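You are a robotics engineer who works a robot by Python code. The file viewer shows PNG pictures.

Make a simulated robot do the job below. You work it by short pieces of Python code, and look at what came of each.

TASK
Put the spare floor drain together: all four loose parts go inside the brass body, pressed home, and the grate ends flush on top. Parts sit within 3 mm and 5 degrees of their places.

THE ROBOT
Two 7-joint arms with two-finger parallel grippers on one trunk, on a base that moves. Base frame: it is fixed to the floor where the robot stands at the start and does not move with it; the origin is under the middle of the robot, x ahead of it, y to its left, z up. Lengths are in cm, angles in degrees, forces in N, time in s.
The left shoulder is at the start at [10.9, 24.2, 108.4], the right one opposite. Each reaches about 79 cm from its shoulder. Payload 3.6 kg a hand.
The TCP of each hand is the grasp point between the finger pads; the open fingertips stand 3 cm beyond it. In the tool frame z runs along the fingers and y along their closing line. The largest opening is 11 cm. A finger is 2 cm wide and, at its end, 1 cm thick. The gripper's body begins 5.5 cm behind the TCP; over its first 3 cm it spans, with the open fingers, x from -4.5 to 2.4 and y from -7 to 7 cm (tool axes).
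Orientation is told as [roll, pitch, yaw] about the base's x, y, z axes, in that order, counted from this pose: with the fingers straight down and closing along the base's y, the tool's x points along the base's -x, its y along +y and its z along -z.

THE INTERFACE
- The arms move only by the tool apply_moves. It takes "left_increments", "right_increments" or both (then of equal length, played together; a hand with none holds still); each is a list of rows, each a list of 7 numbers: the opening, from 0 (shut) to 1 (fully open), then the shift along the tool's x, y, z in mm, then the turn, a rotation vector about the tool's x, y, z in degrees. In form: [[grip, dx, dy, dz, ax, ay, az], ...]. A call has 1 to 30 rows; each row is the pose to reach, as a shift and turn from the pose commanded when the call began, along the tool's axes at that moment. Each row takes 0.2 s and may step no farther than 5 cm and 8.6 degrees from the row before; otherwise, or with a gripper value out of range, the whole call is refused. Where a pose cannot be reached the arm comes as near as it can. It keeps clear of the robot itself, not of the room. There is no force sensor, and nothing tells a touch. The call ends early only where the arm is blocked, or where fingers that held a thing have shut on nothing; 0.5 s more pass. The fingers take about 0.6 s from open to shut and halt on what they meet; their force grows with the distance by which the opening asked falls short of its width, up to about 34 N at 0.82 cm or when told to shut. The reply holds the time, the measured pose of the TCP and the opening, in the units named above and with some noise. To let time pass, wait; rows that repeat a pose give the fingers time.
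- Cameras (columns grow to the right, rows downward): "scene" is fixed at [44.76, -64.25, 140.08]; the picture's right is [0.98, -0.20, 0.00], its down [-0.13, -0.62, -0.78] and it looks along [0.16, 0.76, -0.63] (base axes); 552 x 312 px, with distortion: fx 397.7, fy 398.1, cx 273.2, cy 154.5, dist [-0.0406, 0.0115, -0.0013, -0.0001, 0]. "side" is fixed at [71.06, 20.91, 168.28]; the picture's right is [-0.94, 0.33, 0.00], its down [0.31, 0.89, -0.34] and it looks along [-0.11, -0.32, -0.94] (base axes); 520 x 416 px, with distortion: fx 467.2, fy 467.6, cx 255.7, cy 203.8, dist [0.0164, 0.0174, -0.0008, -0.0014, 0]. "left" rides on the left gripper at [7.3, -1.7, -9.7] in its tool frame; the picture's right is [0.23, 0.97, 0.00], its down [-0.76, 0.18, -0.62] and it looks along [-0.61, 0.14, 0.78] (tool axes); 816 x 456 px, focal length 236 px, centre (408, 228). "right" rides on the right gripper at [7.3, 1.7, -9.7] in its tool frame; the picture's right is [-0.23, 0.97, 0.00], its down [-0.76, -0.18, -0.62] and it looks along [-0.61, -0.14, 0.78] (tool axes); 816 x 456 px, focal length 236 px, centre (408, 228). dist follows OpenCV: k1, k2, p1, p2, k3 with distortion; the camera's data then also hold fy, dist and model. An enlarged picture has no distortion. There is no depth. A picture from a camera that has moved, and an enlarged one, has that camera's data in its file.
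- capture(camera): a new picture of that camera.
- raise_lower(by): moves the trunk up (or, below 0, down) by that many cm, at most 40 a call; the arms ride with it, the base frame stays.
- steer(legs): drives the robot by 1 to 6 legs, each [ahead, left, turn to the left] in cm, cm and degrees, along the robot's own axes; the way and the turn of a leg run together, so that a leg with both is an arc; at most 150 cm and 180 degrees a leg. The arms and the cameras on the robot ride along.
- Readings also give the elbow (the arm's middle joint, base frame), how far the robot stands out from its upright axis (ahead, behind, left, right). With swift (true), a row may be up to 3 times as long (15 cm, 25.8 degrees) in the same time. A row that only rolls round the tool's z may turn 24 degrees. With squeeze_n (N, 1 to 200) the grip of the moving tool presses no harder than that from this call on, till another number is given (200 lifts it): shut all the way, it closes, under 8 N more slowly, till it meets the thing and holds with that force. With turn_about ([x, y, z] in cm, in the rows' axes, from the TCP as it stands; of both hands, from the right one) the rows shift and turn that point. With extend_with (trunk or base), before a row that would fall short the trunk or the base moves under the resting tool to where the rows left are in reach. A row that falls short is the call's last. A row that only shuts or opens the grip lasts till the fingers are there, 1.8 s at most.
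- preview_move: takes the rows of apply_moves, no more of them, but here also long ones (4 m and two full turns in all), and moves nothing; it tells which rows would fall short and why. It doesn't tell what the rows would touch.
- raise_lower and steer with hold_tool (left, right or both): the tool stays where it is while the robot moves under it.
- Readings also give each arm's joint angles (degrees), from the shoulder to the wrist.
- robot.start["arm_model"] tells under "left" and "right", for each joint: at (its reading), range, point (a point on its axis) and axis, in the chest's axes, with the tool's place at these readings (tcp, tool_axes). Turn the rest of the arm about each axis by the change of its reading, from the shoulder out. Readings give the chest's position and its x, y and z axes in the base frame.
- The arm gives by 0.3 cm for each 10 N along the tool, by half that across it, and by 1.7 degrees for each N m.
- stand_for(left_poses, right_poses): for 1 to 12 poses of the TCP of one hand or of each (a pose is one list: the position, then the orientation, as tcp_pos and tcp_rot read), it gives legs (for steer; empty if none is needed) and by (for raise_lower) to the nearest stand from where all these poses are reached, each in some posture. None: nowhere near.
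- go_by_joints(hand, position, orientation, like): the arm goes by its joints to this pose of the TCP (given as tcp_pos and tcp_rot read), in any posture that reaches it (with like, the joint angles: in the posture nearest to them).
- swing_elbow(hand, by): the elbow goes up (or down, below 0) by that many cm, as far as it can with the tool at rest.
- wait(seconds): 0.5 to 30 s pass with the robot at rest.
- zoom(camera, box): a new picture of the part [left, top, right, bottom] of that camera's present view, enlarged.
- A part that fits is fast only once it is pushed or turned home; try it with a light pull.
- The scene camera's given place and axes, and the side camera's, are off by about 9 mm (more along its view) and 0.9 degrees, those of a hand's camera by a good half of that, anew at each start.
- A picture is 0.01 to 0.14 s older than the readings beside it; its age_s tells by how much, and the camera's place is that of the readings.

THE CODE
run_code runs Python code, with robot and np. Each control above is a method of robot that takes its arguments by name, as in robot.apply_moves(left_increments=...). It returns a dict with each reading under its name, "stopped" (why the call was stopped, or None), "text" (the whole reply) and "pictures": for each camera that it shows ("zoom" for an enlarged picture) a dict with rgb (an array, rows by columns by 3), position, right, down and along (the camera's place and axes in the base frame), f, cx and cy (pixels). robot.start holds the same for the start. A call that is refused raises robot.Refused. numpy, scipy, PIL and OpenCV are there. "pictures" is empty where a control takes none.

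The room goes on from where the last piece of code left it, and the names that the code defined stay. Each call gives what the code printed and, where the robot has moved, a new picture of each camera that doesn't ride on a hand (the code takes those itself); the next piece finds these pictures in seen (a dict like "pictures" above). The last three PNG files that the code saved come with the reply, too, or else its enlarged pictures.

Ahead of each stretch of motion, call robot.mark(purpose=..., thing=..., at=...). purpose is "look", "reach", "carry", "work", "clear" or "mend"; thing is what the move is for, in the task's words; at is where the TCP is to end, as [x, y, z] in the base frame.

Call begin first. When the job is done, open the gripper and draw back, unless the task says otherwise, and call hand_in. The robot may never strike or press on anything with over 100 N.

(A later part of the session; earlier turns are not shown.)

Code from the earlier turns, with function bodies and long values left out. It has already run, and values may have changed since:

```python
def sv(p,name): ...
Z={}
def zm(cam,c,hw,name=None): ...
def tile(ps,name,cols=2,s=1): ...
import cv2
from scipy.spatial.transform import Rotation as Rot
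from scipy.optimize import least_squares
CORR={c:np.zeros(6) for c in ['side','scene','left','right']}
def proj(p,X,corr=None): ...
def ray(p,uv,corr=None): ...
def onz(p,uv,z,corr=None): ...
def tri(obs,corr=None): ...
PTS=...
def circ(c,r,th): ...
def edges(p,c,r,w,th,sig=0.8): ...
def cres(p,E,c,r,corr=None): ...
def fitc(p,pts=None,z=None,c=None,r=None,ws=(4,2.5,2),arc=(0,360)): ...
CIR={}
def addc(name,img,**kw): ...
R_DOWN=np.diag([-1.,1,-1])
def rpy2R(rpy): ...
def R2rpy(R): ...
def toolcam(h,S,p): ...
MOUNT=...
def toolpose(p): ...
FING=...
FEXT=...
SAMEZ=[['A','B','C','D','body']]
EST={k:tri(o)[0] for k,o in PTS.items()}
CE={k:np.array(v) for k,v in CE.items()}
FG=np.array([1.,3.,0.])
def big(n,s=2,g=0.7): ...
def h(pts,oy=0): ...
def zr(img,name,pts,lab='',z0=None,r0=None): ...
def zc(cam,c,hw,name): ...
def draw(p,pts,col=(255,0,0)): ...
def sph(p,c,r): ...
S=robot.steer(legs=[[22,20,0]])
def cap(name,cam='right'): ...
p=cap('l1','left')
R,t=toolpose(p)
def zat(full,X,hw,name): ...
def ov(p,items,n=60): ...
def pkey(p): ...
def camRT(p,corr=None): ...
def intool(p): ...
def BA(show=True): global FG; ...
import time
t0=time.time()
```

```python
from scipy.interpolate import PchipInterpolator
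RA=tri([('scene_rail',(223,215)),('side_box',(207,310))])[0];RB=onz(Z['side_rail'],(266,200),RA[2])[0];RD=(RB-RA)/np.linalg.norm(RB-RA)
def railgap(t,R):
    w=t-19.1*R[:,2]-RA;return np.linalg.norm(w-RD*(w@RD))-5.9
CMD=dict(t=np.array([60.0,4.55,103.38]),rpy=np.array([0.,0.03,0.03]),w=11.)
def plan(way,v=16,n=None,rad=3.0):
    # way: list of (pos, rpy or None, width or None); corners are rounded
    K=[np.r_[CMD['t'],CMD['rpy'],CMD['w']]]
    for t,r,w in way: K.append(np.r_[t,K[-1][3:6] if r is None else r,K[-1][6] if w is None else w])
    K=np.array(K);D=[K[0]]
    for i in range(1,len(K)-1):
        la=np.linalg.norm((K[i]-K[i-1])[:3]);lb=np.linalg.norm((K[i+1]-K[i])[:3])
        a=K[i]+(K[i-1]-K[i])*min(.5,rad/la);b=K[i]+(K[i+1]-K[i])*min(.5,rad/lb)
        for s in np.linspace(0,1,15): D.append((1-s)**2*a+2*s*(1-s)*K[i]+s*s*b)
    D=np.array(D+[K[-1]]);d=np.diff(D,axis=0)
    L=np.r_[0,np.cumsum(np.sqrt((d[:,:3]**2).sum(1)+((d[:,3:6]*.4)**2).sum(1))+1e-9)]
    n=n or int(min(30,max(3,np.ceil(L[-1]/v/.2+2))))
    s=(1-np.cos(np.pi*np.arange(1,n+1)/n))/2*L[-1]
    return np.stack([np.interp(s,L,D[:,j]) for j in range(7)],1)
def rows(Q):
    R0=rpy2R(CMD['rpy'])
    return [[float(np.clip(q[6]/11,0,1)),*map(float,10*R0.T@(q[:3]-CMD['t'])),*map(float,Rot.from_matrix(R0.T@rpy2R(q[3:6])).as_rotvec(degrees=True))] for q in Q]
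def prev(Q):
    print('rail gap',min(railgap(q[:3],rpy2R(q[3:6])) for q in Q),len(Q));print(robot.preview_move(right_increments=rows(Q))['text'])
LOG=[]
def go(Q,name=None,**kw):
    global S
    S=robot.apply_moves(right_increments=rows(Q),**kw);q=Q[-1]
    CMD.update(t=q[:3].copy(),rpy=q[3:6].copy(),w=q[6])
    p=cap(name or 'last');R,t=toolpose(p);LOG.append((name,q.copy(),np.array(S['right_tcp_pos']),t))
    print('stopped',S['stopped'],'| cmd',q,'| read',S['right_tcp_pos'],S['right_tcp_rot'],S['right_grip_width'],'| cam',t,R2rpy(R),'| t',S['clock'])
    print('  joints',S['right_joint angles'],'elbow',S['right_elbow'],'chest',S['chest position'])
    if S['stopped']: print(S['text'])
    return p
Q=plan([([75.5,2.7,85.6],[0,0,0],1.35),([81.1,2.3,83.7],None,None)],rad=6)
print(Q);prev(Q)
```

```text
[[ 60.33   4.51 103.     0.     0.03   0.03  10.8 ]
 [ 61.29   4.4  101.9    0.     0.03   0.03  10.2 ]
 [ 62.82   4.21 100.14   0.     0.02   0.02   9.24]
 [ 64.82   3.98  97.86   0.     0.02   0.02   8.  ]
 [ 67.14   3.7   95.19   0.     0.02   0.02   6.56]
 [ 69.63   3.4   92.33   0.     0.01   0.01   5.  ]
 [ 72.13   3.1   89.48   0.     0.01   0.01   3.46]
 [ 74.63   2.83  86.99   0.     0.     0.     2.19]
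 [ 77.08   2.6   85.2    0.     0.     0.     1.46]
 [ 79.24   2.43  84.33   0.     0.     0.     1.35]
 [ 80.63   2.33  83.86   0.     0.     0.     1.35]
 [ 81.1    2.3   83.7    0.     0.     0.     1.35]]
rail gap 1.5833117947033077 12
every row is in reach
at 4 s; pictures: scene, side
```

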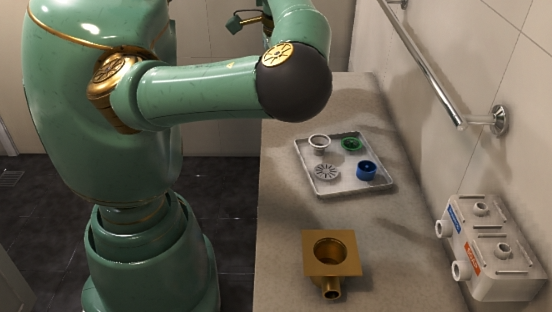

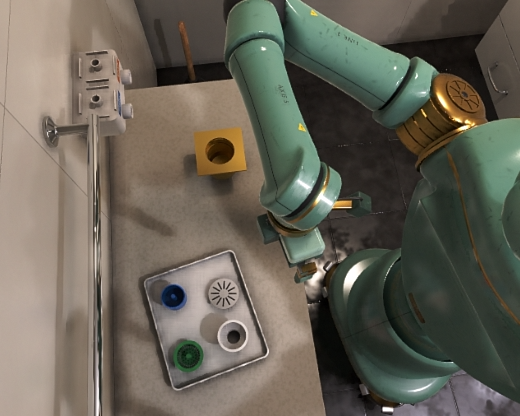

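```python
def snap(Q):
    Q=Q.copy();w0=CMD['w'];w1=Q[-1,6];last=w0
    for q in Q:
        if abs(q[6]-w1)<0.45 and abs(q[6]-w0)>1e-6: q[6]=w1
        elif abs(q[6]-last)<0.65: q[6]=last
        last=q[6]
    return Q
p=go(snap(Q),'r2');sv(p,'a.png')
zat('r2',CE['blue'][:3]+[0,0,.5],75,'r2_blue');sv(ov(Z['r2_blue'],[CE['blue']]),'b.png')
tile([zc('scene',(367,160),45,'s'),zc('side',(174,297),70,'d')],'c.png')
```

```text
stopped None | cmd [81.1   2.3  83.7   0.    0.    0.    1.35] | read [80.99, 2.25, 83.74] [-0.2, 0.1, 0.0] 1.31 | cam [80.97  2.18 83.7 ] [-0.11  0.02 -0.04] | t 6.8
  joints [105.4, 30.9, -102.0, 82.4, -116.0, 94.4, -157.2] elbow [60.84, -18.14, 108.2] chest [30.84, 19.75, 108.9]
at 7 s; pictures: scene, side, a.png, b.png, c.png
```

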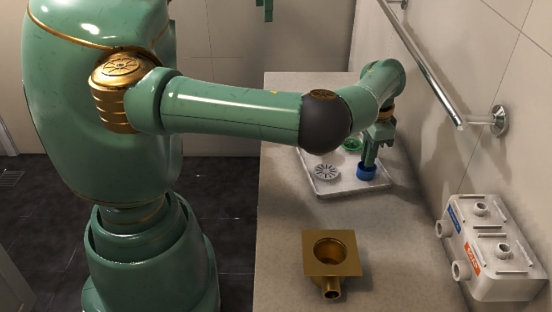

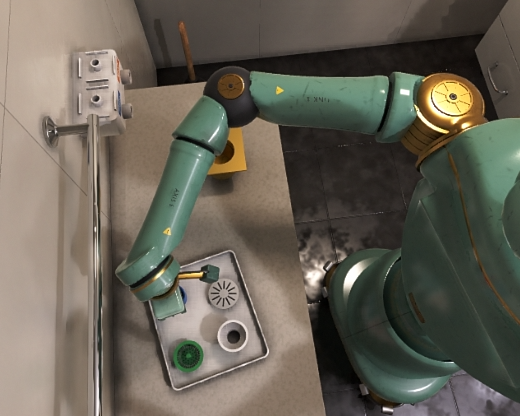

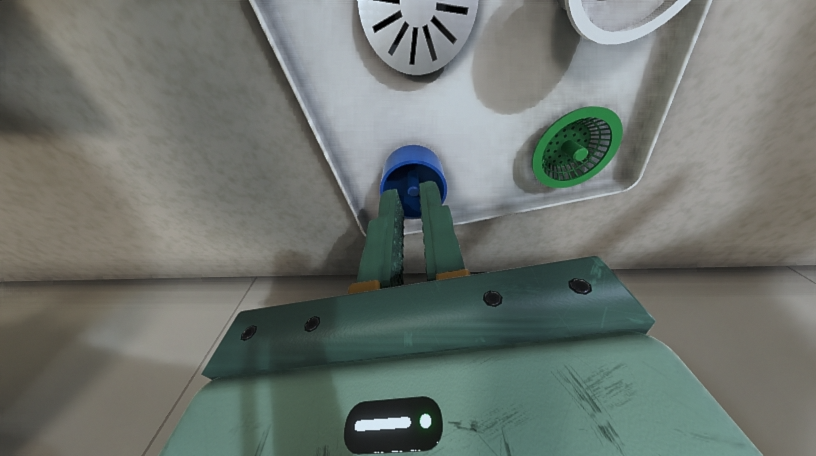

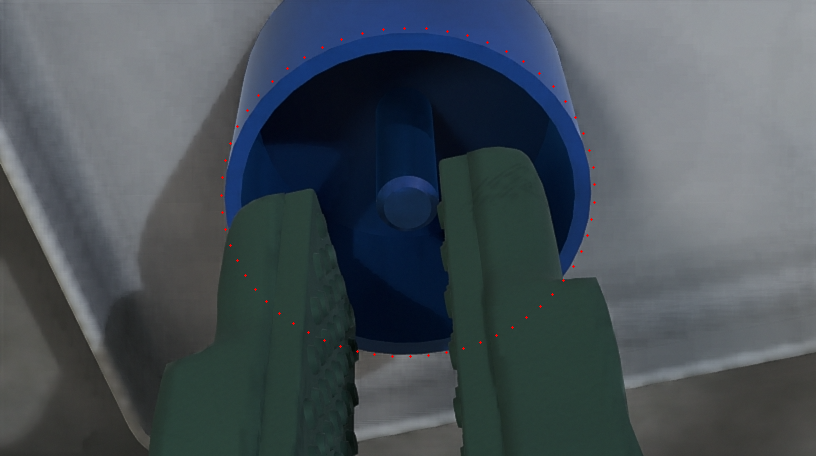

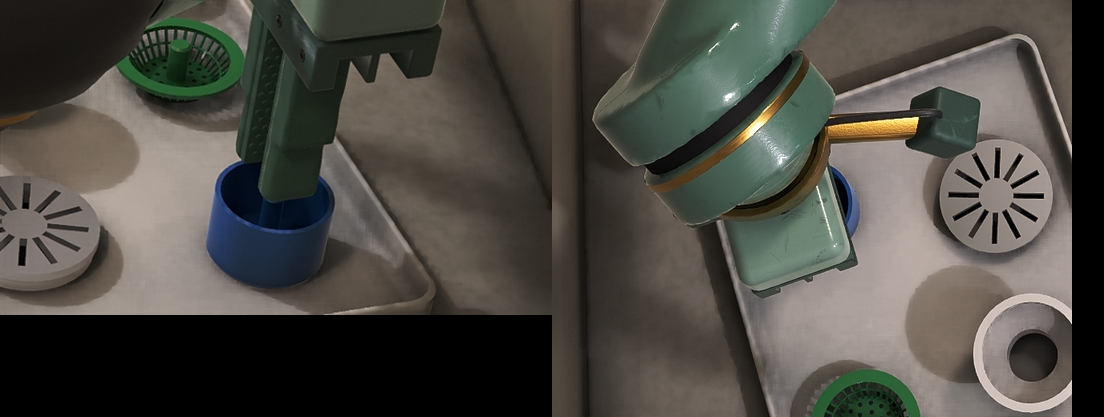

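```python
zat('r2',CE['green'][:3],85,'r2_green');zc('right',(418,45),80,'r2_grate')
def autoc(name,img,ws=(7,3,2),arc=(0,360)): addc(name,img,c=CE[name][:3].copy(),r=CE[name][3],ws=ws,arc=arc)
autoc('blue','r2_blue');autoc('green','r2_green');autoc('grate','r2_grate')
PTS['bluepost'].append(('r2_blue',(407,207)))
FING+=[('r2_blue',1,-1,(316,190),1.32),('r2_blue',1,1,(439,162),1.32)]
BA()
def truepose(p):
    R,t=toolpose(p);n=CORR.get(pkey(p),np.zeros(6));dR=cv2.Rodrigues(np.radians(n[3:]))[0]
    c=np.array(p['position']);return dR@R,c+n[:3]+dR@(t-c)
R,t=truepose(Z['r2']);tip=t+3*R[:,2];print('tcp',t,R2rpy(R),'tip',tip,'cup-tip',CE['blue'][:3]-tip)
tile([ov(Z[n],CE.values()) for n in('r2_blue','r2_green','r2_grate')],'a.png',cols=1)
p=draw(Z['s'],np.array([t+R@[sx*.95,sy,z] for sx in(1,-1) for sy in(-.66,-1.66,.66) for z in(3,.4)]));tile([p],'b.png',cols=1,s=2)
```

```text
blue r2_blue [81.12  2.3  79.66] 2.252 (63, 0.25)
green r2_green [81.58 13.45 78.  ] 2.809 (30, 0.6)
grate r2_grate [72.03  4.65 77.77] 2.916 (45, 0.29)
cost 70.87196449347036 868 fg [0.95 2.99 0.05]
side [-0.15 -0.04 -1.69  0.81  0.16 -0.13] [0.21 0.17 0.17 0.11 0.13 0.09]
scene [-0.15 -0.99 -0.38  0.27  0.05  0.15] [0.16 0.16 0.19 0.08 0.1  0.1 ]
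left [ 0.23  0.34  0.56 -0.08  0.63 -0.05] [0.04 0.06 0.08 0.12 0.11 0.09]
right [-0.19 -0.29 -0.46 -0.18 -0.23  0.6 ] [0.03 0.06 0.08 0.11 0.11 0.09]
Pl33.95_15.09_118.35 [-0.03  0.08  0.06  0.07 -0.02  0.03] [0.07 0.07 0.07 0.08 0.08 0.08]
Pr30.98_-13.43_113.14 [ 0.04 -0.05 -0.02 -0.02 -0.04  0.04] [0.08 0.08 0.08 0.08 0.08 0.08]
Pr52.76_6.34_113.25 [ 0.09 -0.07 -0.19  0.02 -0.07 -0.07] [0.06 0.06 0.07 0.08 0.09 0.07]
Pl55.76_34.92_118.41 [-0.06 -0.   -0.04 -0.01  0.03 -0.03] [0.08 0.08 0.08 0.08 0.09 0.08]
Pr73.73_3.90_93.42 [-0.04  0.02  0.12 -0.03  0.08  0.  ] [0.07 0.07 0.08 0.09 0.1  0.07]
bluepost [81.17  2.29 79.51] [0.09 0.07 0.13]
greenpost [81.63 13.61 78.48] [0.09 0.07 0.13]
cc1 [ 45.53 -41.11  76.32] [0.1  0.15 0.16]
blue [81.185, 2.283, 79.53, 2.304] [0.09 0.07 0.12 0.01]
green [81.647, 13.6, 77.872, 2.811] [0.09 0.07 0.13 0.01]
white [72.611, 13.149, 80.625, 2.848] [0.08 0.06 0.12 0.01]
grate [71.87, 4.684, 77.64, 2.985] [0.08 0.06 0.12 0.01]
body [63.582, -22.426, 83.353, 3.039] [0.08 0.09 0.12 0.01]
{'prside': 2.4, 'prscene': 2.1, 'prleft': 2.6, 'prright': 2.5, 'prPr52.76_6.34_113.25': 2.4, 'greenside_green': 2.7, 'greenr2_green': 11.4}
tcp [80.92  2.19 83.81] [-0.14  0.1  -0.04] tip [80.91  2.18 80.81] cup-tip [ 0.27  0.1  -1.28]
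at 7 s; pictures: a.png, b.png
```

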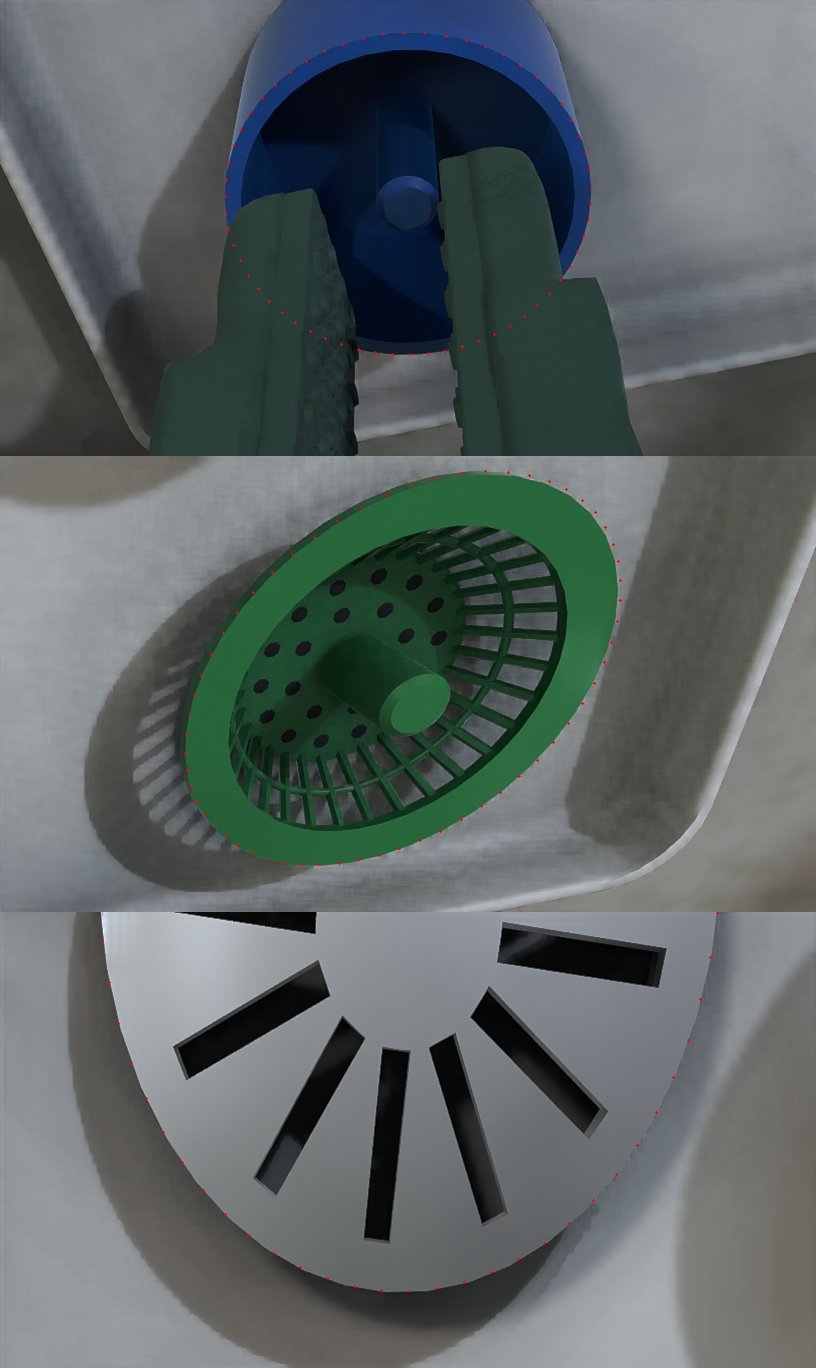

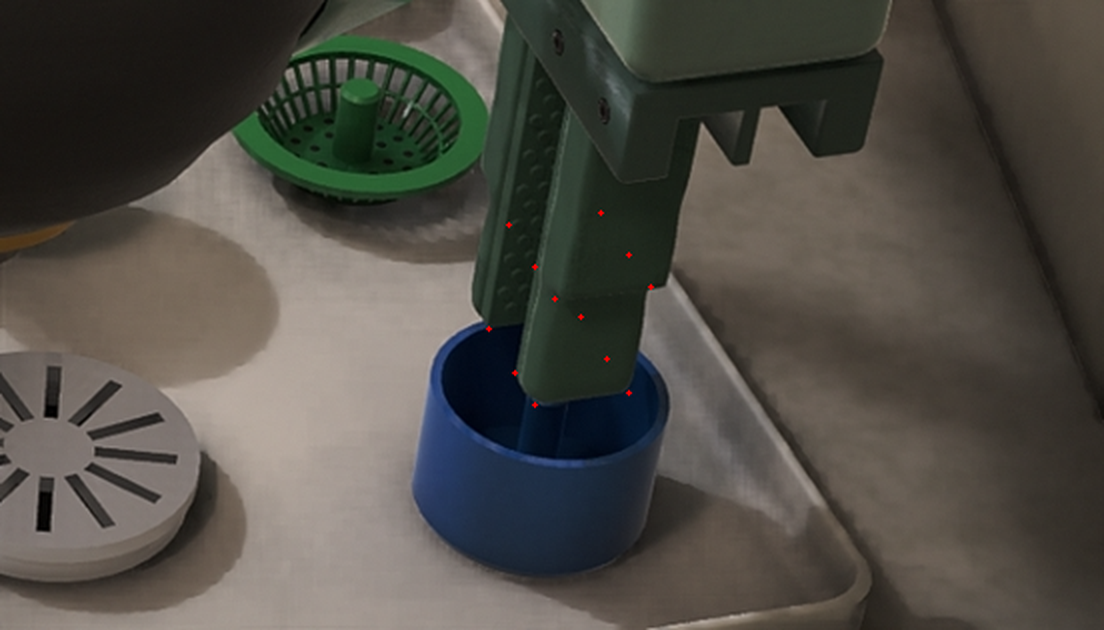

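```python
addc('green','r2_green',pts=[(186,290),(310,409),(617,140),(520,21),(510,335)],z=77.87,ws=(3,2))
PTS['greenpost'].append(('r2_green',(420.5,248)))
BA()
R,t=truepose(Z['r2']);tip=t+3*R[:,2];print('tcp',t,R2rpy(R),'tip',tip,'cup-tip',CE['blue'][:3]-tip)
```

```text
green r2_green [81.67 13.59 77.87] 2.796 (87, 0.25)
cost 43.10160333850792 889 fg [0.95 2.99 0.05]
side [-0.18 -0.05 -1.7   0.8   0.18 -0.12] [0.2  0.17 0.17 0.1  0.13 0.09]
scene [-0.19 -1.   -0.37  0.26  0.07  0.14] [0.16 0.16 0.19 0.08 0.1  0.1 ]
left [ 0.23  0.34  0.56 -0.07  0.63 -0.05] [0.04 0.06 0.08 0.12 0.11 0.09]
right [-0.19 -0.3  -0.46 -0.2  -0.2   0.59] [0.03 0.06 0.08 0.1  0.1  0.09]
Pl33.95_15.09_118.35 [-0.02  0.08  0.06  0.07 -0.02  0.03] [0.07 0.07 0.07 0.08 0.08 0.08]
Pr30.98_-13.43_113.14 [ 0.04 -0.05 -0.03 -0.02 -0.03  0.02] [0.08 0.08 0.08 0.08 0.08 0.08]
Pr52.76_6.34_113.25 [ 0.09 -0.07 -0.19  0.02 -0.06 -0.1 ] [0.06 0.06 0.07 0.08 0.08 0.07]
Pl55.76_34.92_118.41 [-0.05  0.01 -0.04 -0.01  0.04 -0.03] [0.08 0.08 0.08 0.08 0.09 0.08]
Pr73.73_3.90_93.42 [-0.05  0.01  0.13 -0.02  0.05  0.04] [0.07 0.07 0.08 0.08 0.09 0.07]
bluepost [81.18  2.29 79.51] [0.09 0.07 0.13]
greenpost [81.62 13.62 78.51] [0.09 0.07 0.13]
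cc1 [ 45.53 -41.09  76.34] [0.1  0.15 0.16]
blue [81.187, 2.283, 79.536, 2.305] [0.09 0.07 0.12 0.01]
green [81.663, 13.599, 77.872, 2.799] [0.09 0.07 0.13 0.01]
white [72.618, 13.147, 80.624, 2.848] [0.08 0.06 0.12 0.01]
grate [71.87, 4.679, 77.643, 2.984] [0.08 0.06 0.12 0.01]
body [63.581, -22.421, 83.358, 3.038] [0.08 0.09 0.12 0.01]
{'prside': 2.4, 'prscene': 2.1, 'prleft': 2.6, 'prright': 2.5, 'prPr52.76_6.34_113.25': 2.5}
tcp [80.91  2.19 83.83] [-0.14  0.08 -0.  ] tip [80.91  2.18 80.83] cup-tip [ 0.28  0.1  -1.29]
at 7 s; pictures: none, as the robot has not moved
```

```python
def grip(Q,w):
    q=Q[-1].copy();q[6]=w;return np.vstack([Q,q])
def here(): return np.r_[CMD['t'],CMD['rpy'],CMD['w']][None]
t=CMD['t']
Q=plan([(t+[.25,.1,-.7],None,None),(t+[.25,.1,-2.9],None,None)],n=5,rad=.4)
p=go(grip(Q,0),'r3',squeeze_n=28)
zat('r3',CE['blue'][:3],75,'r3_blue');sv(ov(Z['r3_blue'],[CE['blue']]),'b.png')
tile([ov(zc('scene',(367,165),35,'s'),[CE['blue']])],'c.png',cols=1,s=1.5)
```

```text
stopped None | cmd [81.35  2.4  80.8   0.    0.    0.    0.  ] | read [81.37, 2.38, 80.87] [-0.2, 0.2, 0.1] 0.67 | cam [81.29  2.3  80.94] [-0.17  0.12 -0.07] | t 8.6
  joints [102.2, 29.7, -102.5, 80.0, -116.6, 91.4, -156.7] elbow [61.45, -17.37, 106.54] chest [30.84, 19.75, 108.9]
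at 9 s; pictures: scene, side, b.png, c.png
```

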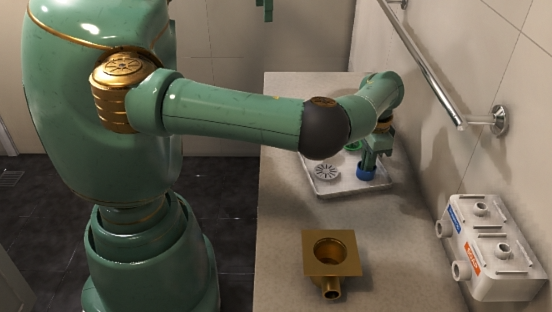

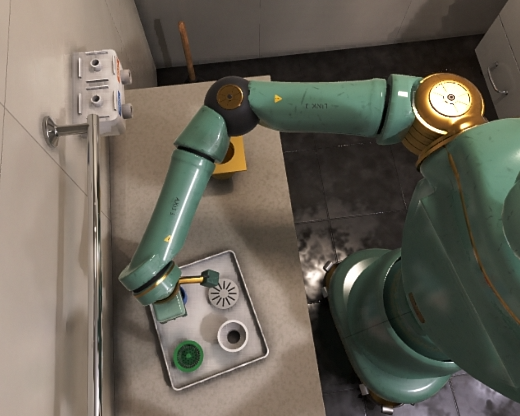

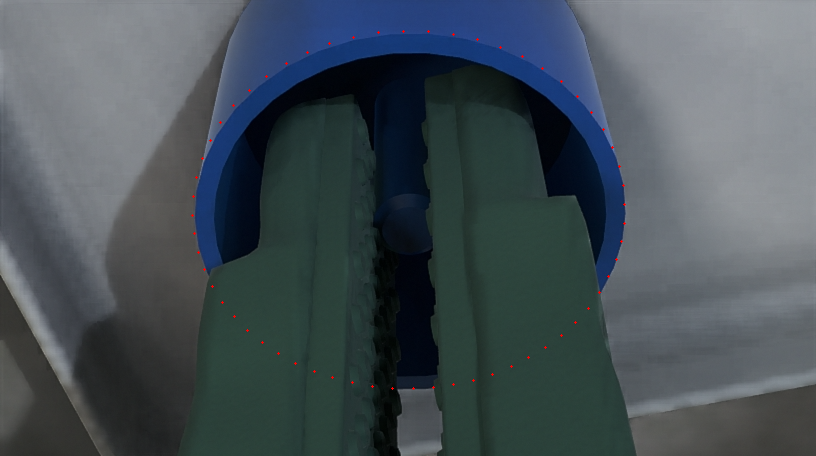

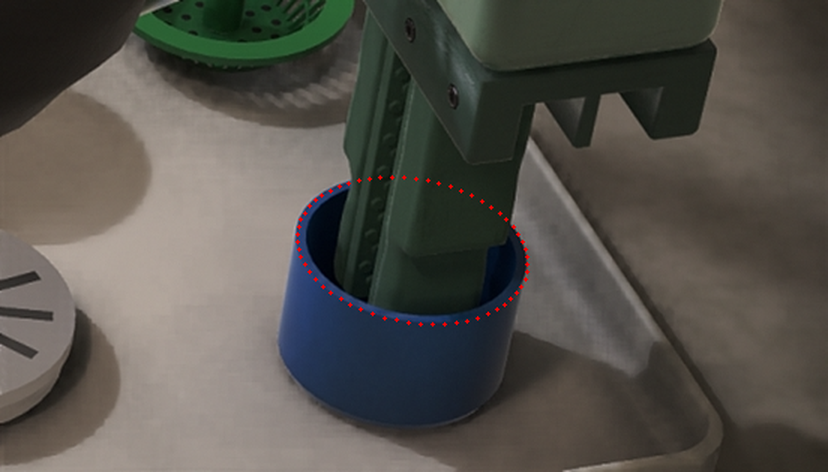

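```python
B=CE['body'][:3].copy();OFF=np.array([.12,.1,-.08])
t=CMD['t']
Q=plan([(t+[-.2,-.1,3.4],None,None),([71,-9,90.3],[0,0,-12],None),([B[0]+.8,B[1]+1.5,90.0],[0,0,-25],None),(np.r_[B[:2],88.7]+OFF,None,None)],rad=5)
prev(Q)
r=robot.preview_move(right_increments=rows(Q))
if 'every row is in reach' in r['text']:
    robot.mark(purpose='carry',thing='blue cup into the brass body',at=[63.6,-22.4,81.0])
    p=go(Q,'r4');sv(ov(p,[CE['body']]),'a.png')
    zat('r4',B+[0,0,1.5],130,'r4_body');sv(ov(Z['r4_body'],[CE['body']]),'b.png')
    tile([zc('scene',(331,240),60,'s'),zc('side',(220,145),45,'d')],'c.png')
```

```text
rail gap 1.6731646573849597 14
every row is in reach
stopped None | cmd [ 63.7  -22.32  88.62   0.     0.   -25.     0.  ] | read [63.76, -22.39, 88.66] [0.0, 0.0, -24.7] 0.67 | cam [ 63.81 -22.37  88.68] [ -0.13  -0.06 -24.57] | t 11.7
  joints [118.1, 86.0, -105.6, 118.5, -124.1, 106.5, -156.8] elbow [37.97, -35.28, 108.72] chest [30.83, 19.73, 108.9]
at 12 s; pictures: scene, side, a.png, b.png, c.png
```

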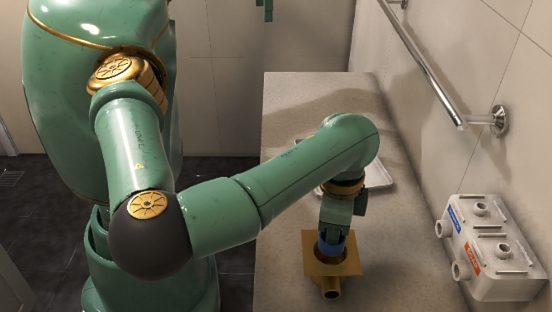

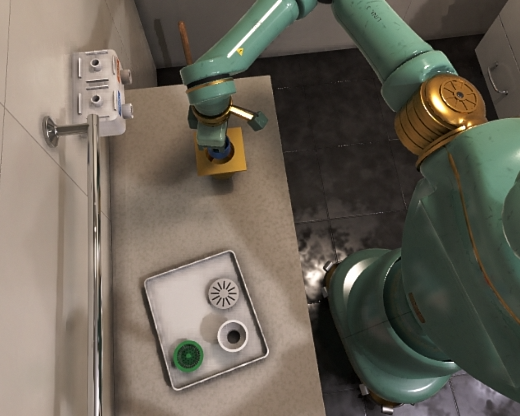

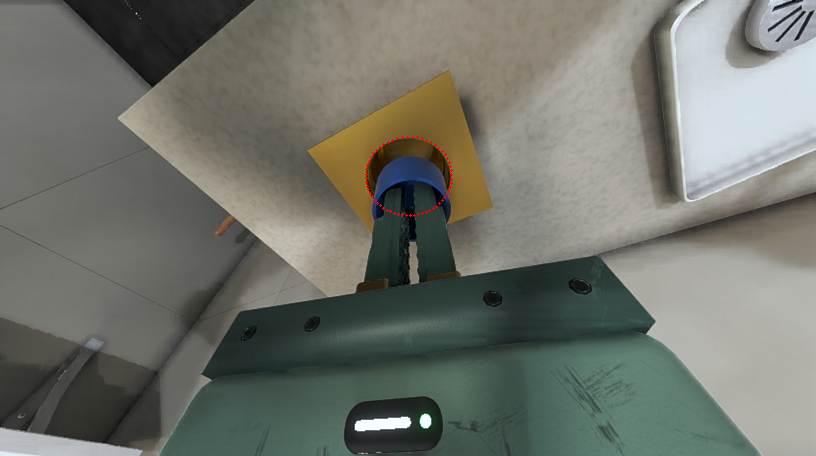

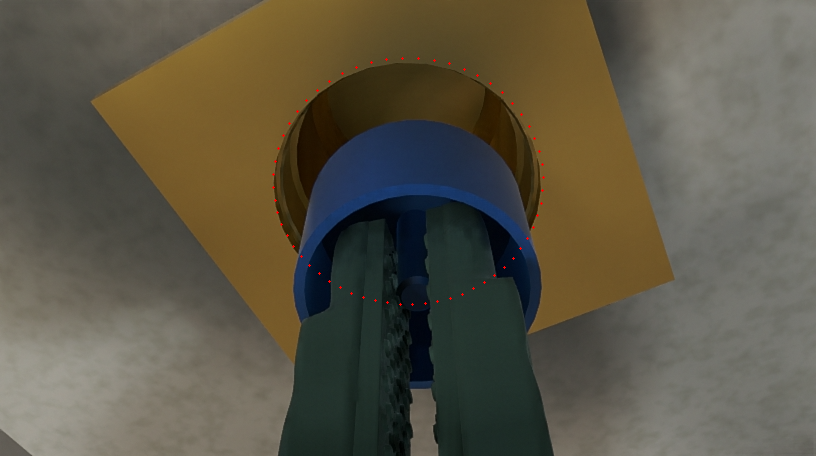

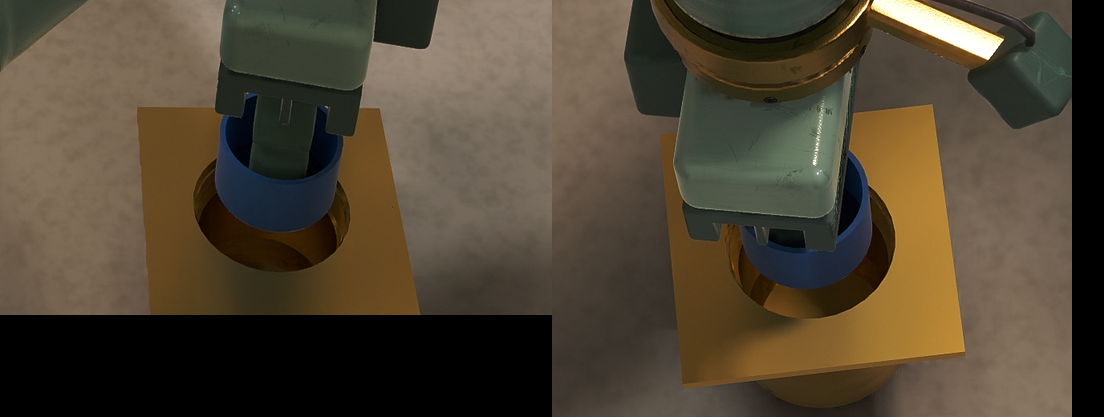

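```python
Z['s4']=Z['s'];Z['d4']=Z['d']
addc('body','r4_body',pts=[(275,185),(410,62),(540,185),(298,256)],z=83.36,ws=(3,2))
PTS['A'].append(('r4_body',(91,102)));PTS['C'].append(('r4_body',(674.5,279)))
addc('blue4','r4_body',pts=[(293,290),(415,184),(541,285),(421,388)],z=87.3,ws=(3,2))
addc('blue4','s4',pts=[(220,135),(250,172),(285,180),(325,170),(343,140)],z=87.3,ws=(2,1.5),arc=(170,360))
CE['blue4']=np.array([63.6,-22.4,87.3,2.3])
BA()
R,t=truepose(Z['r4']);tip=t+3*R[:,2];print('tcp',t,R2rpy(R),'tip',tip,'body-cup',CE['body']-CE['blue4'])
it=[CE['body'],CE['blue4'],CE['blue4']-[0,0,2.8,0]]
tile([ov(Z[n],it) for n in('r4_body','s4','d4')],'a.png',cols=1,s=1.3)
```

```text
body r4_body [ 63.62 -22.48  83.36] 3.009 (54, 0.37)
blue4 r4_body [ 63.72 -22.33  87.3 ] 2.29 (59, 0.27)
blue4 s4 [ 63.76 -21.94  87.3 ] 2.342 (53, 0.56)
cost 54.68620148184319 955 fg [0.95 2.98 0.05]
side [-0.16 -0.02 -1.75  0.82  0.15 -0.14] [0.2  0.17 0.16 0.1  0.13 0.09]
scene [-0.18 -0.88 -0.46  0.29  0.08  0.07] [0.14 0.15 0.17 0.08 0.09 0.1 ]
left [ 0.22  0.35  0.55 -0.07  0.65 -0.05] [0.03 0.06 0.08 0.12 0.11 0.09]
right [-0.19 -0.28 -0.48 -0.16 -0.22  0.59] [0.03 0.06 0.08 0.1  0.1  0.09]
Pl33.95_15.09_118.35 [-0.03  0.08  0.04  0.06 -0.01  0.03] [0.07 0.07 0.07 0.08 0.08 0.08]
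Pr30.98_-13.43_113.14 [ 0.04 -0.09 -0.05 -0.02 -0.03  0.02] [0.07 0.08 0.08 0.08 0.08 0.08]
Pr52.76_6.34_113.25 [ 0.1  -0.09 -0.24  0.03 -0.1  -0.07] [0.06 0.06 0.07 0.08 0.09 0.07]
Pl55.76_34.92_118.41 [-0.05  0.02 -0.04 -0.01  0.03 -0.02] [0.08 0.08 0.08 0.08 0.09 0.08]
Pr73.73_3.90_93.42 [-0.01 -0.01  0.07 -0.02  0.03  0.07] [0.07 0.06 0.07 0.08 0.09 0.07]
Pr57.92_-17.78_98.39 [-0.05  0.06  0.12  0.01  0.07 -0.05] [0.06 0.07 0.07 0.1  0.1  0.1 ]
bluepost [81.23  2.27 79.45] [0.08 0.06 0.12]
greenpost [81.67 13.62 78.45] [0.09 0.06 0.12]
cc1 [ 45.55 -41.22  76.23] [0.09 0.13 0.15]
blue [81.239, 2.269, 79.472, 2.308] [0.08 0.06 0.12 0.01]
green [81.709, 13.601, 77.811, 2.802] [0.09 0.06 0.12 0.01]
white [72.652, 13.144, 80.559, 2.852] [0.07 0.06 0.11 0.01]
grate [71.909, 4.663, 77.571, 2.988] [0.07 0.05 0.11 0.01]
body [63.622, -22.485, 83.283, 3.043] [0.07 0.07 0.11 0.01]
blue4 [63.638, -22.255, 87.481, 2.288] [0.07 0.07 0.11 0.01]
{'prside': 2.5, 'prscene': 2.0, 'prleft': 2.6, 'prright': 2.4, 'prPr52.76_6.34_113.25': 3.0, 'blue4s4': 3.5, 'e3scene_hands': 1.9}
tcp [ 63.75 -22.31  88.8 ] [ -0.16   0.   -24.62] tip [ 63.74 -22.31  85.8 ] body-cup [-0.02 -0.23 -4.2   0.75]
at 12 s; pictures: a.png
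```

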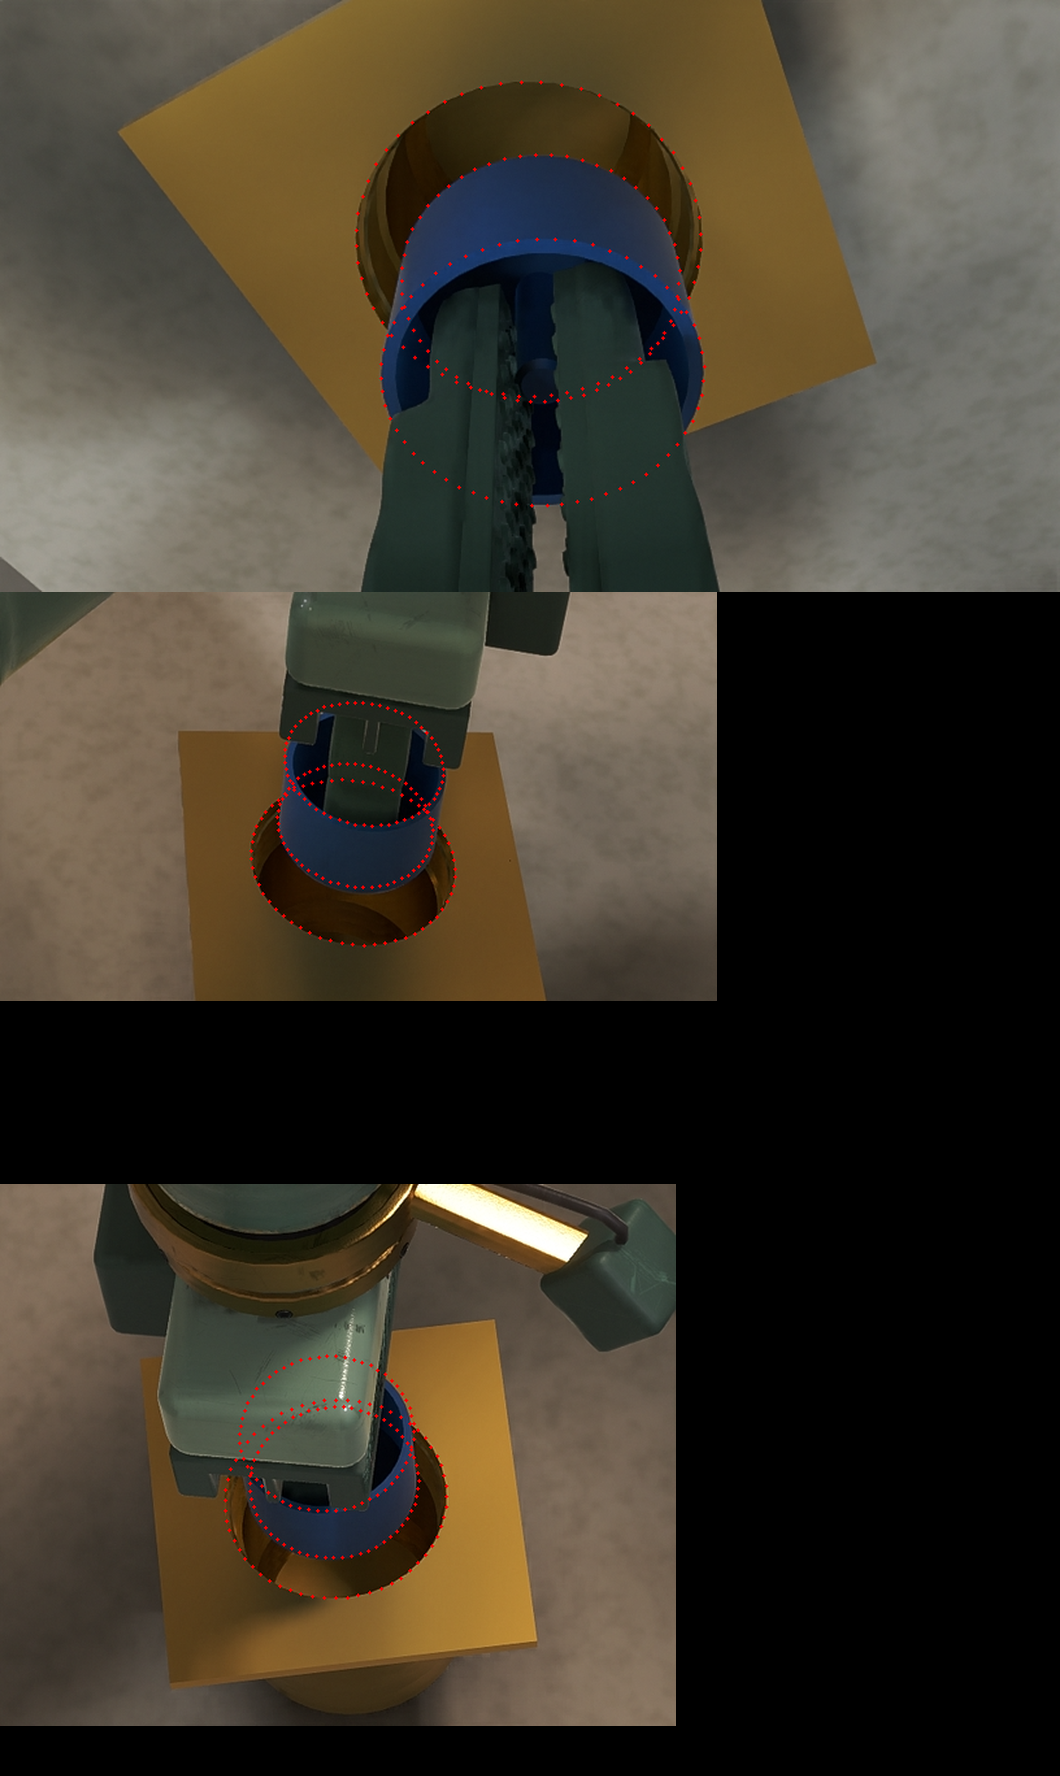

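```python
t=CMD['t']
Q=plan([(t+[-.04,-.19,-1.0],None,None),(t+[-.04,-.19,-8.1],None,None)],n=9,rad=.5)
p=go(Q,'r5')
zat('r5',CE['body'][:3]-[0,0,1.5],150,'r5_body');sv(ov(Z['r5_body'],[CE['body']]),'b.png')
tile([ov(zc('scene',(331,255),60,'s'),[CE['body']]),ov(zc('side',(220,150),45,'d'),[CE['body']])],'c.png')
```

```text
stopped None | cmd [ 63.66 -22.51  80.52   0.     0.   -25.     0.  ] | read [63.63, -22.61, 80.59] [-0.1, 0.0, -24.7] 0.7 | cam [ 63.61 -22.57  80.66] [ -0.1   -0.07 -24.81] | t 14.0
  joints [107.0, 83.8, -109.8, 115.7, -123.6, 88.7, -148.5] elbow [38.84, -35.43, 107.76] chest [30.83, 19.74, 108.9]
at 14 s; pictures: scene, side, b.png, c.png
```

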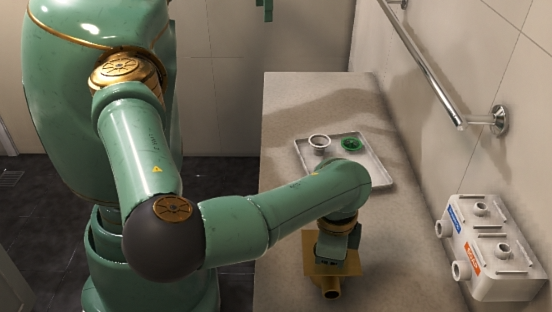

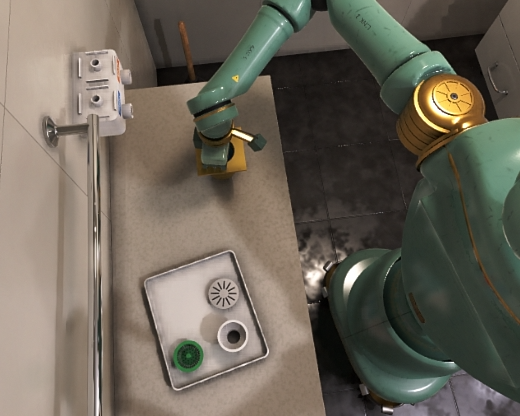

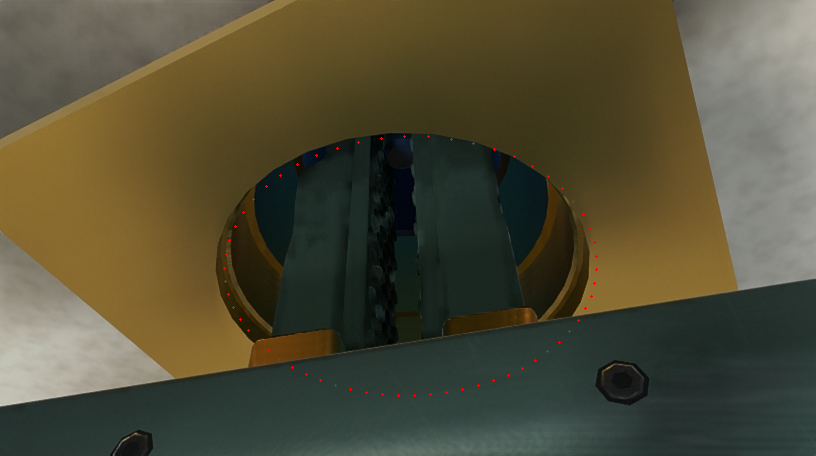

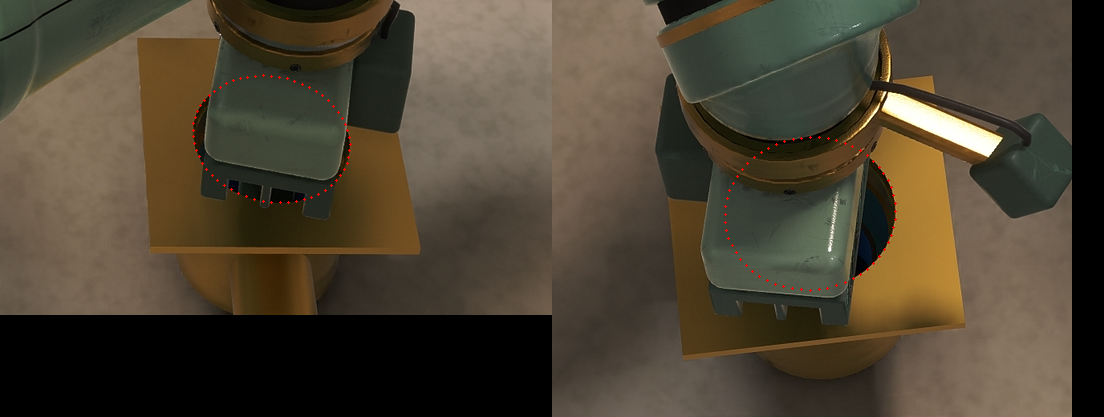

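```python
def fitfree(img,pts,r,z0,arc=(0,360),ws=(3,2),tool=False):
    p=intool(Z[img]) if tool else Z[img]
    E,c,rr,q=fitc(p,pts=pts,z=z0,ws=ws,arc=arc);o=camRT(p)[1]
    return o+(c-o)*r/rr,q,E
c,q,E=fitfree('r5_body',[(216,265),(400,133),(590,250),(240,335),(565,310)],3.04,2.6,tool=True);print('body in tool',c,q)
c,q,E=fitfree('r4_body',[(275,185),(410,62),(540,185),(298,256)],3.04,-5.5,tool=True);print('body in tool r4',c,q)
c,q,E=fitfree('r4_body',[(293,290),(415,184),(541,285),(421,388)],2.3,-1.3,tool=True);print('cup in tool r4',c,q)
def gam(p,g=.5): return dict(p,rgb=(255*(p['rgb']/255.)**g).astype(np.uint8))
def same(src,ref):
    s=ref['f']/src['f'];M=np.array([[s,0,ref['cx']-s*src['cx']],[0,s,ref['cy']-s*src['cy']]])
    return dict(ref,rgb=cv2.warpAffine(src['rgb'],M,ref['rgb'].shape[1::-1],flags=cv2.INTER_CUBIC))
a=zc('right',(412,215),75,'r5_post')
tile([gam(a),gam(same(Z['r3_blue'],a))],'a.png',cols=1)
d=zc('side',(222,152),21,'d');cup=np.r_[CE['body'][:2],79.53,2.3]
tile([ov(gam(d),[cup])],'b.png',cols=1,s=2)
zr('side_body2','body',h([(575,1322),(322,1485),(772,1415)],834),'floor',77,2.3)
zr('side_body2','body',h([(530,1038),(220,1310),(830,1270),(300,1130)],834),'ledge2 inner')
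zr('scene_white','white',h([(408,490),(525,560),(636,505)]),'bottom')
```

```text
body in tool [-0.11 -0.04  2.62] (53, 0.32)
body in tool r4 [-0.05 -0.19 -5.46] (56, 0.36)
cup in tool r4 [-0.06 -0.01 -1.42] (59, 0.23)
body floor side_body2 z 76.52 depth 6.76 r 2.37 [ 0.   0.4 -0.4]
body ledge2 inner side_body2 z 81.53 depth 1.75 r 2.72 [ 0.5 -0.   0.2 -0.7]
white bottom scene_white z 76.47 depth 4.09 r 1.52 [ 0.3 -0.  -0.2]
at 14 s; pictures: a.png, b.png
```

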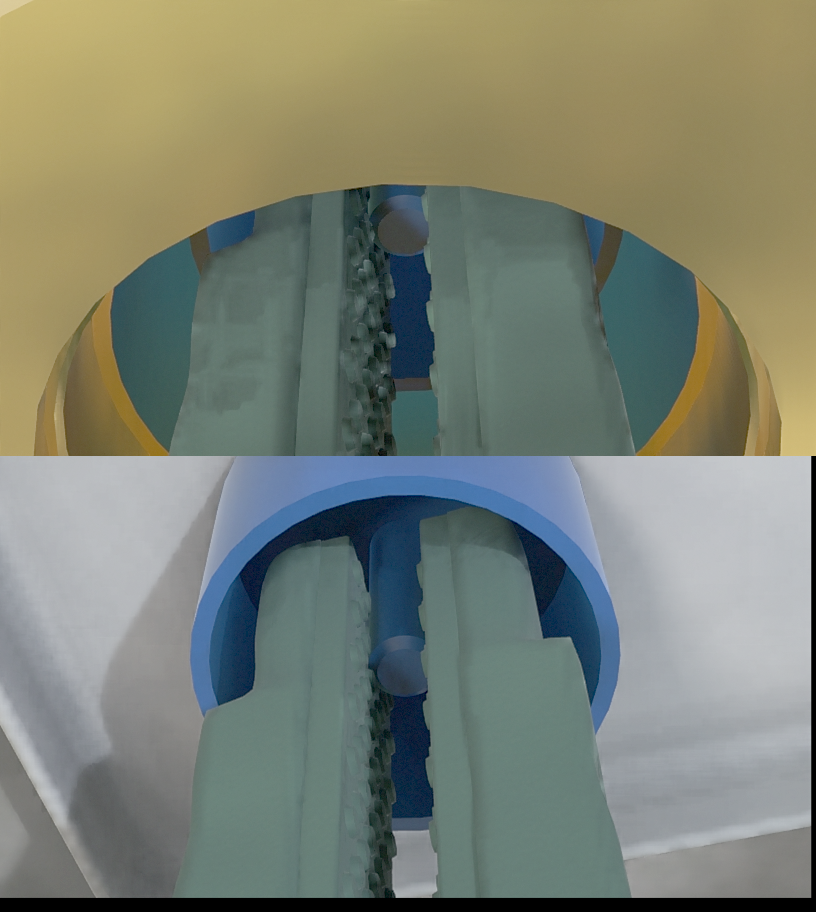

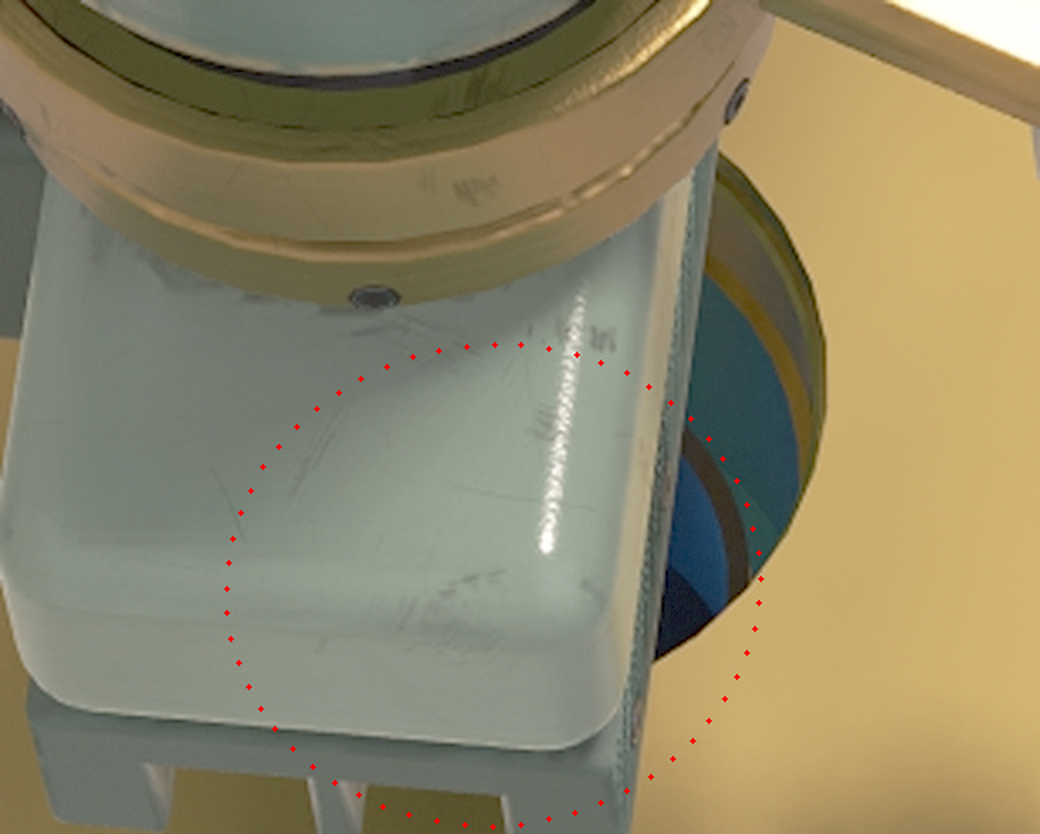

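```python
robot.mark(purpose='work',thing='press blue cup home in the brass body',at=[63.6,-22.5,80.3])
t=CMD['t']
p=go(plan([(t+[-.06,0,-.4],None,None)],n=2),'r6')
zc('right',(410,240),150,'r6_body')
def refit(img,c,r,tool=True,ws=(8,4,2),arc=(0,360)):
    p=intool(Z[img]) if tool else Z[img]
    E,c,rr,q=fitc(p,c=np.array(c,float),r=r,ws=ws,arc=arc);o=camRT(p)[1]
    return o+(c-o)*r/rr,q
print('body in tool',refit('r6_body',[-.07,-.02,2.8],3.04))
a=zc('right',(412,215),75,'r6_post')
tile([gam(a),gam(Z['r5_post'])],'a.png',cols=1)
```

```text
stopped None | cmd [ 63.6  -22.51  80.12   0.     0.   -25.     0.  ] | read [63.78, -22.68, 80.31] [0.0, -0.1, -24.7] 0.7 | cam [ 63.55 -22.62  80.4 ] [ -0.07  -0.16 -24.75] | t 14.7
  joints [106.6, 83.9, -109.9, 115.6, -123.6, 88.1, -148.3] elbow [38.63, -35.1, 107.79] chest [30.82, 19.75, 108.9]
body in tool (array([-0.07,  0.05,  2.88]), (50, 0.37))
at 15 s; pictures: scene, side, a.png
```

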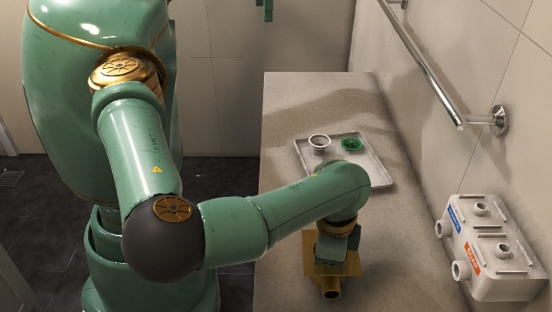

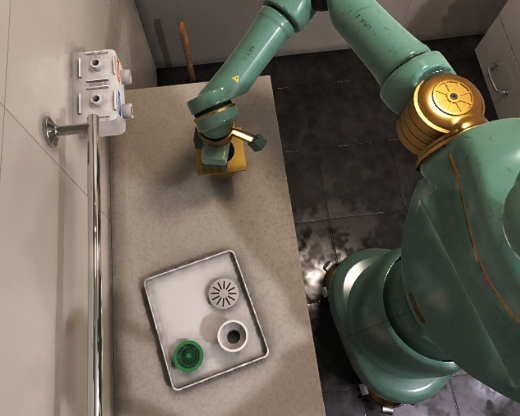

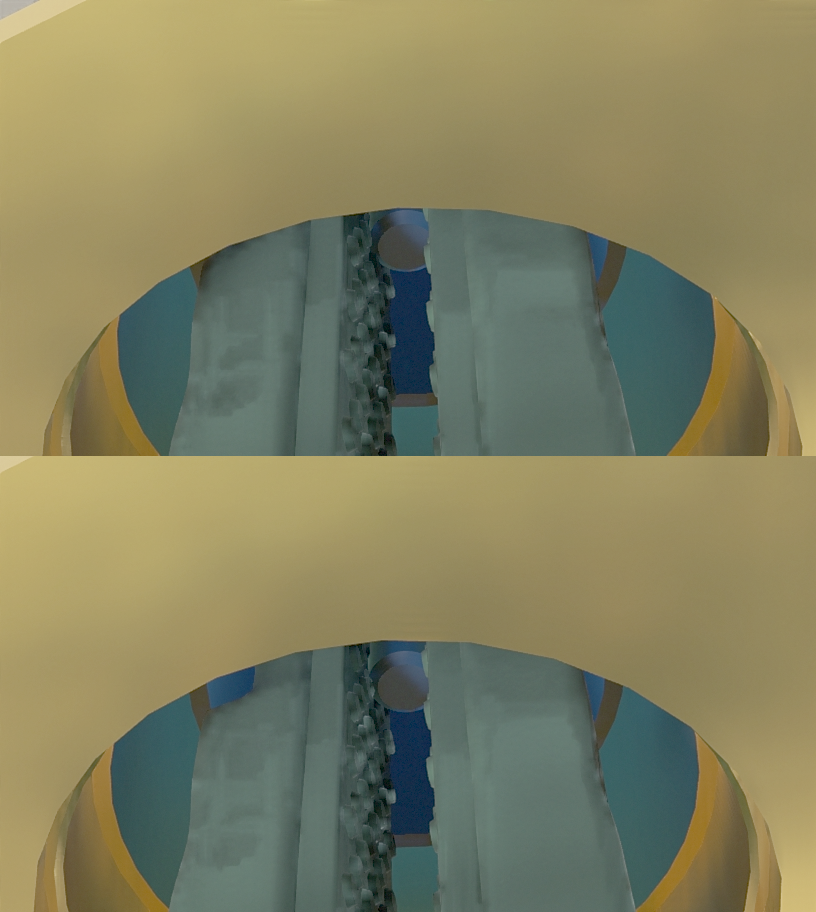

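```python
robot.mark(purpose='clear',thing='blue cup',at=[63.6,-22.5,87.8])
t=CMD['t'].copy();W=CE['white'][:3].copy()
Q0=grip(here(),1.3)[1:]
CMD['w']=1.3
Q=plan([(t+[0,0,8.6],None,None),([W[0]-.6,W[1]-2.5,87],None,None),(np.r_[W[:2],84.5]+[.1,.1,-.08],None,None)],rad=3,v=17)
Q=np.vstack([Q0,Q]);print(Q[:8,:3])
r=robot.preview_move(right_increments=rows(Q));print(r['text'])
```

```text
[[ 63.6  -22.51  80.12]
 [ 63.6  -22.51  80.55]
 [ 63.6  -22.51  81.84]
 [ 63.6  -22.51  83.93]
 [ 63.63 -22.41  86.73]
 [ 64.25 -19.96  88.57]
 [ 65.22 -16.17  88.39]
 [ 66.26 -12.07  88.18]]
every row is in reach
at 15 s; pictures: scene, side
```

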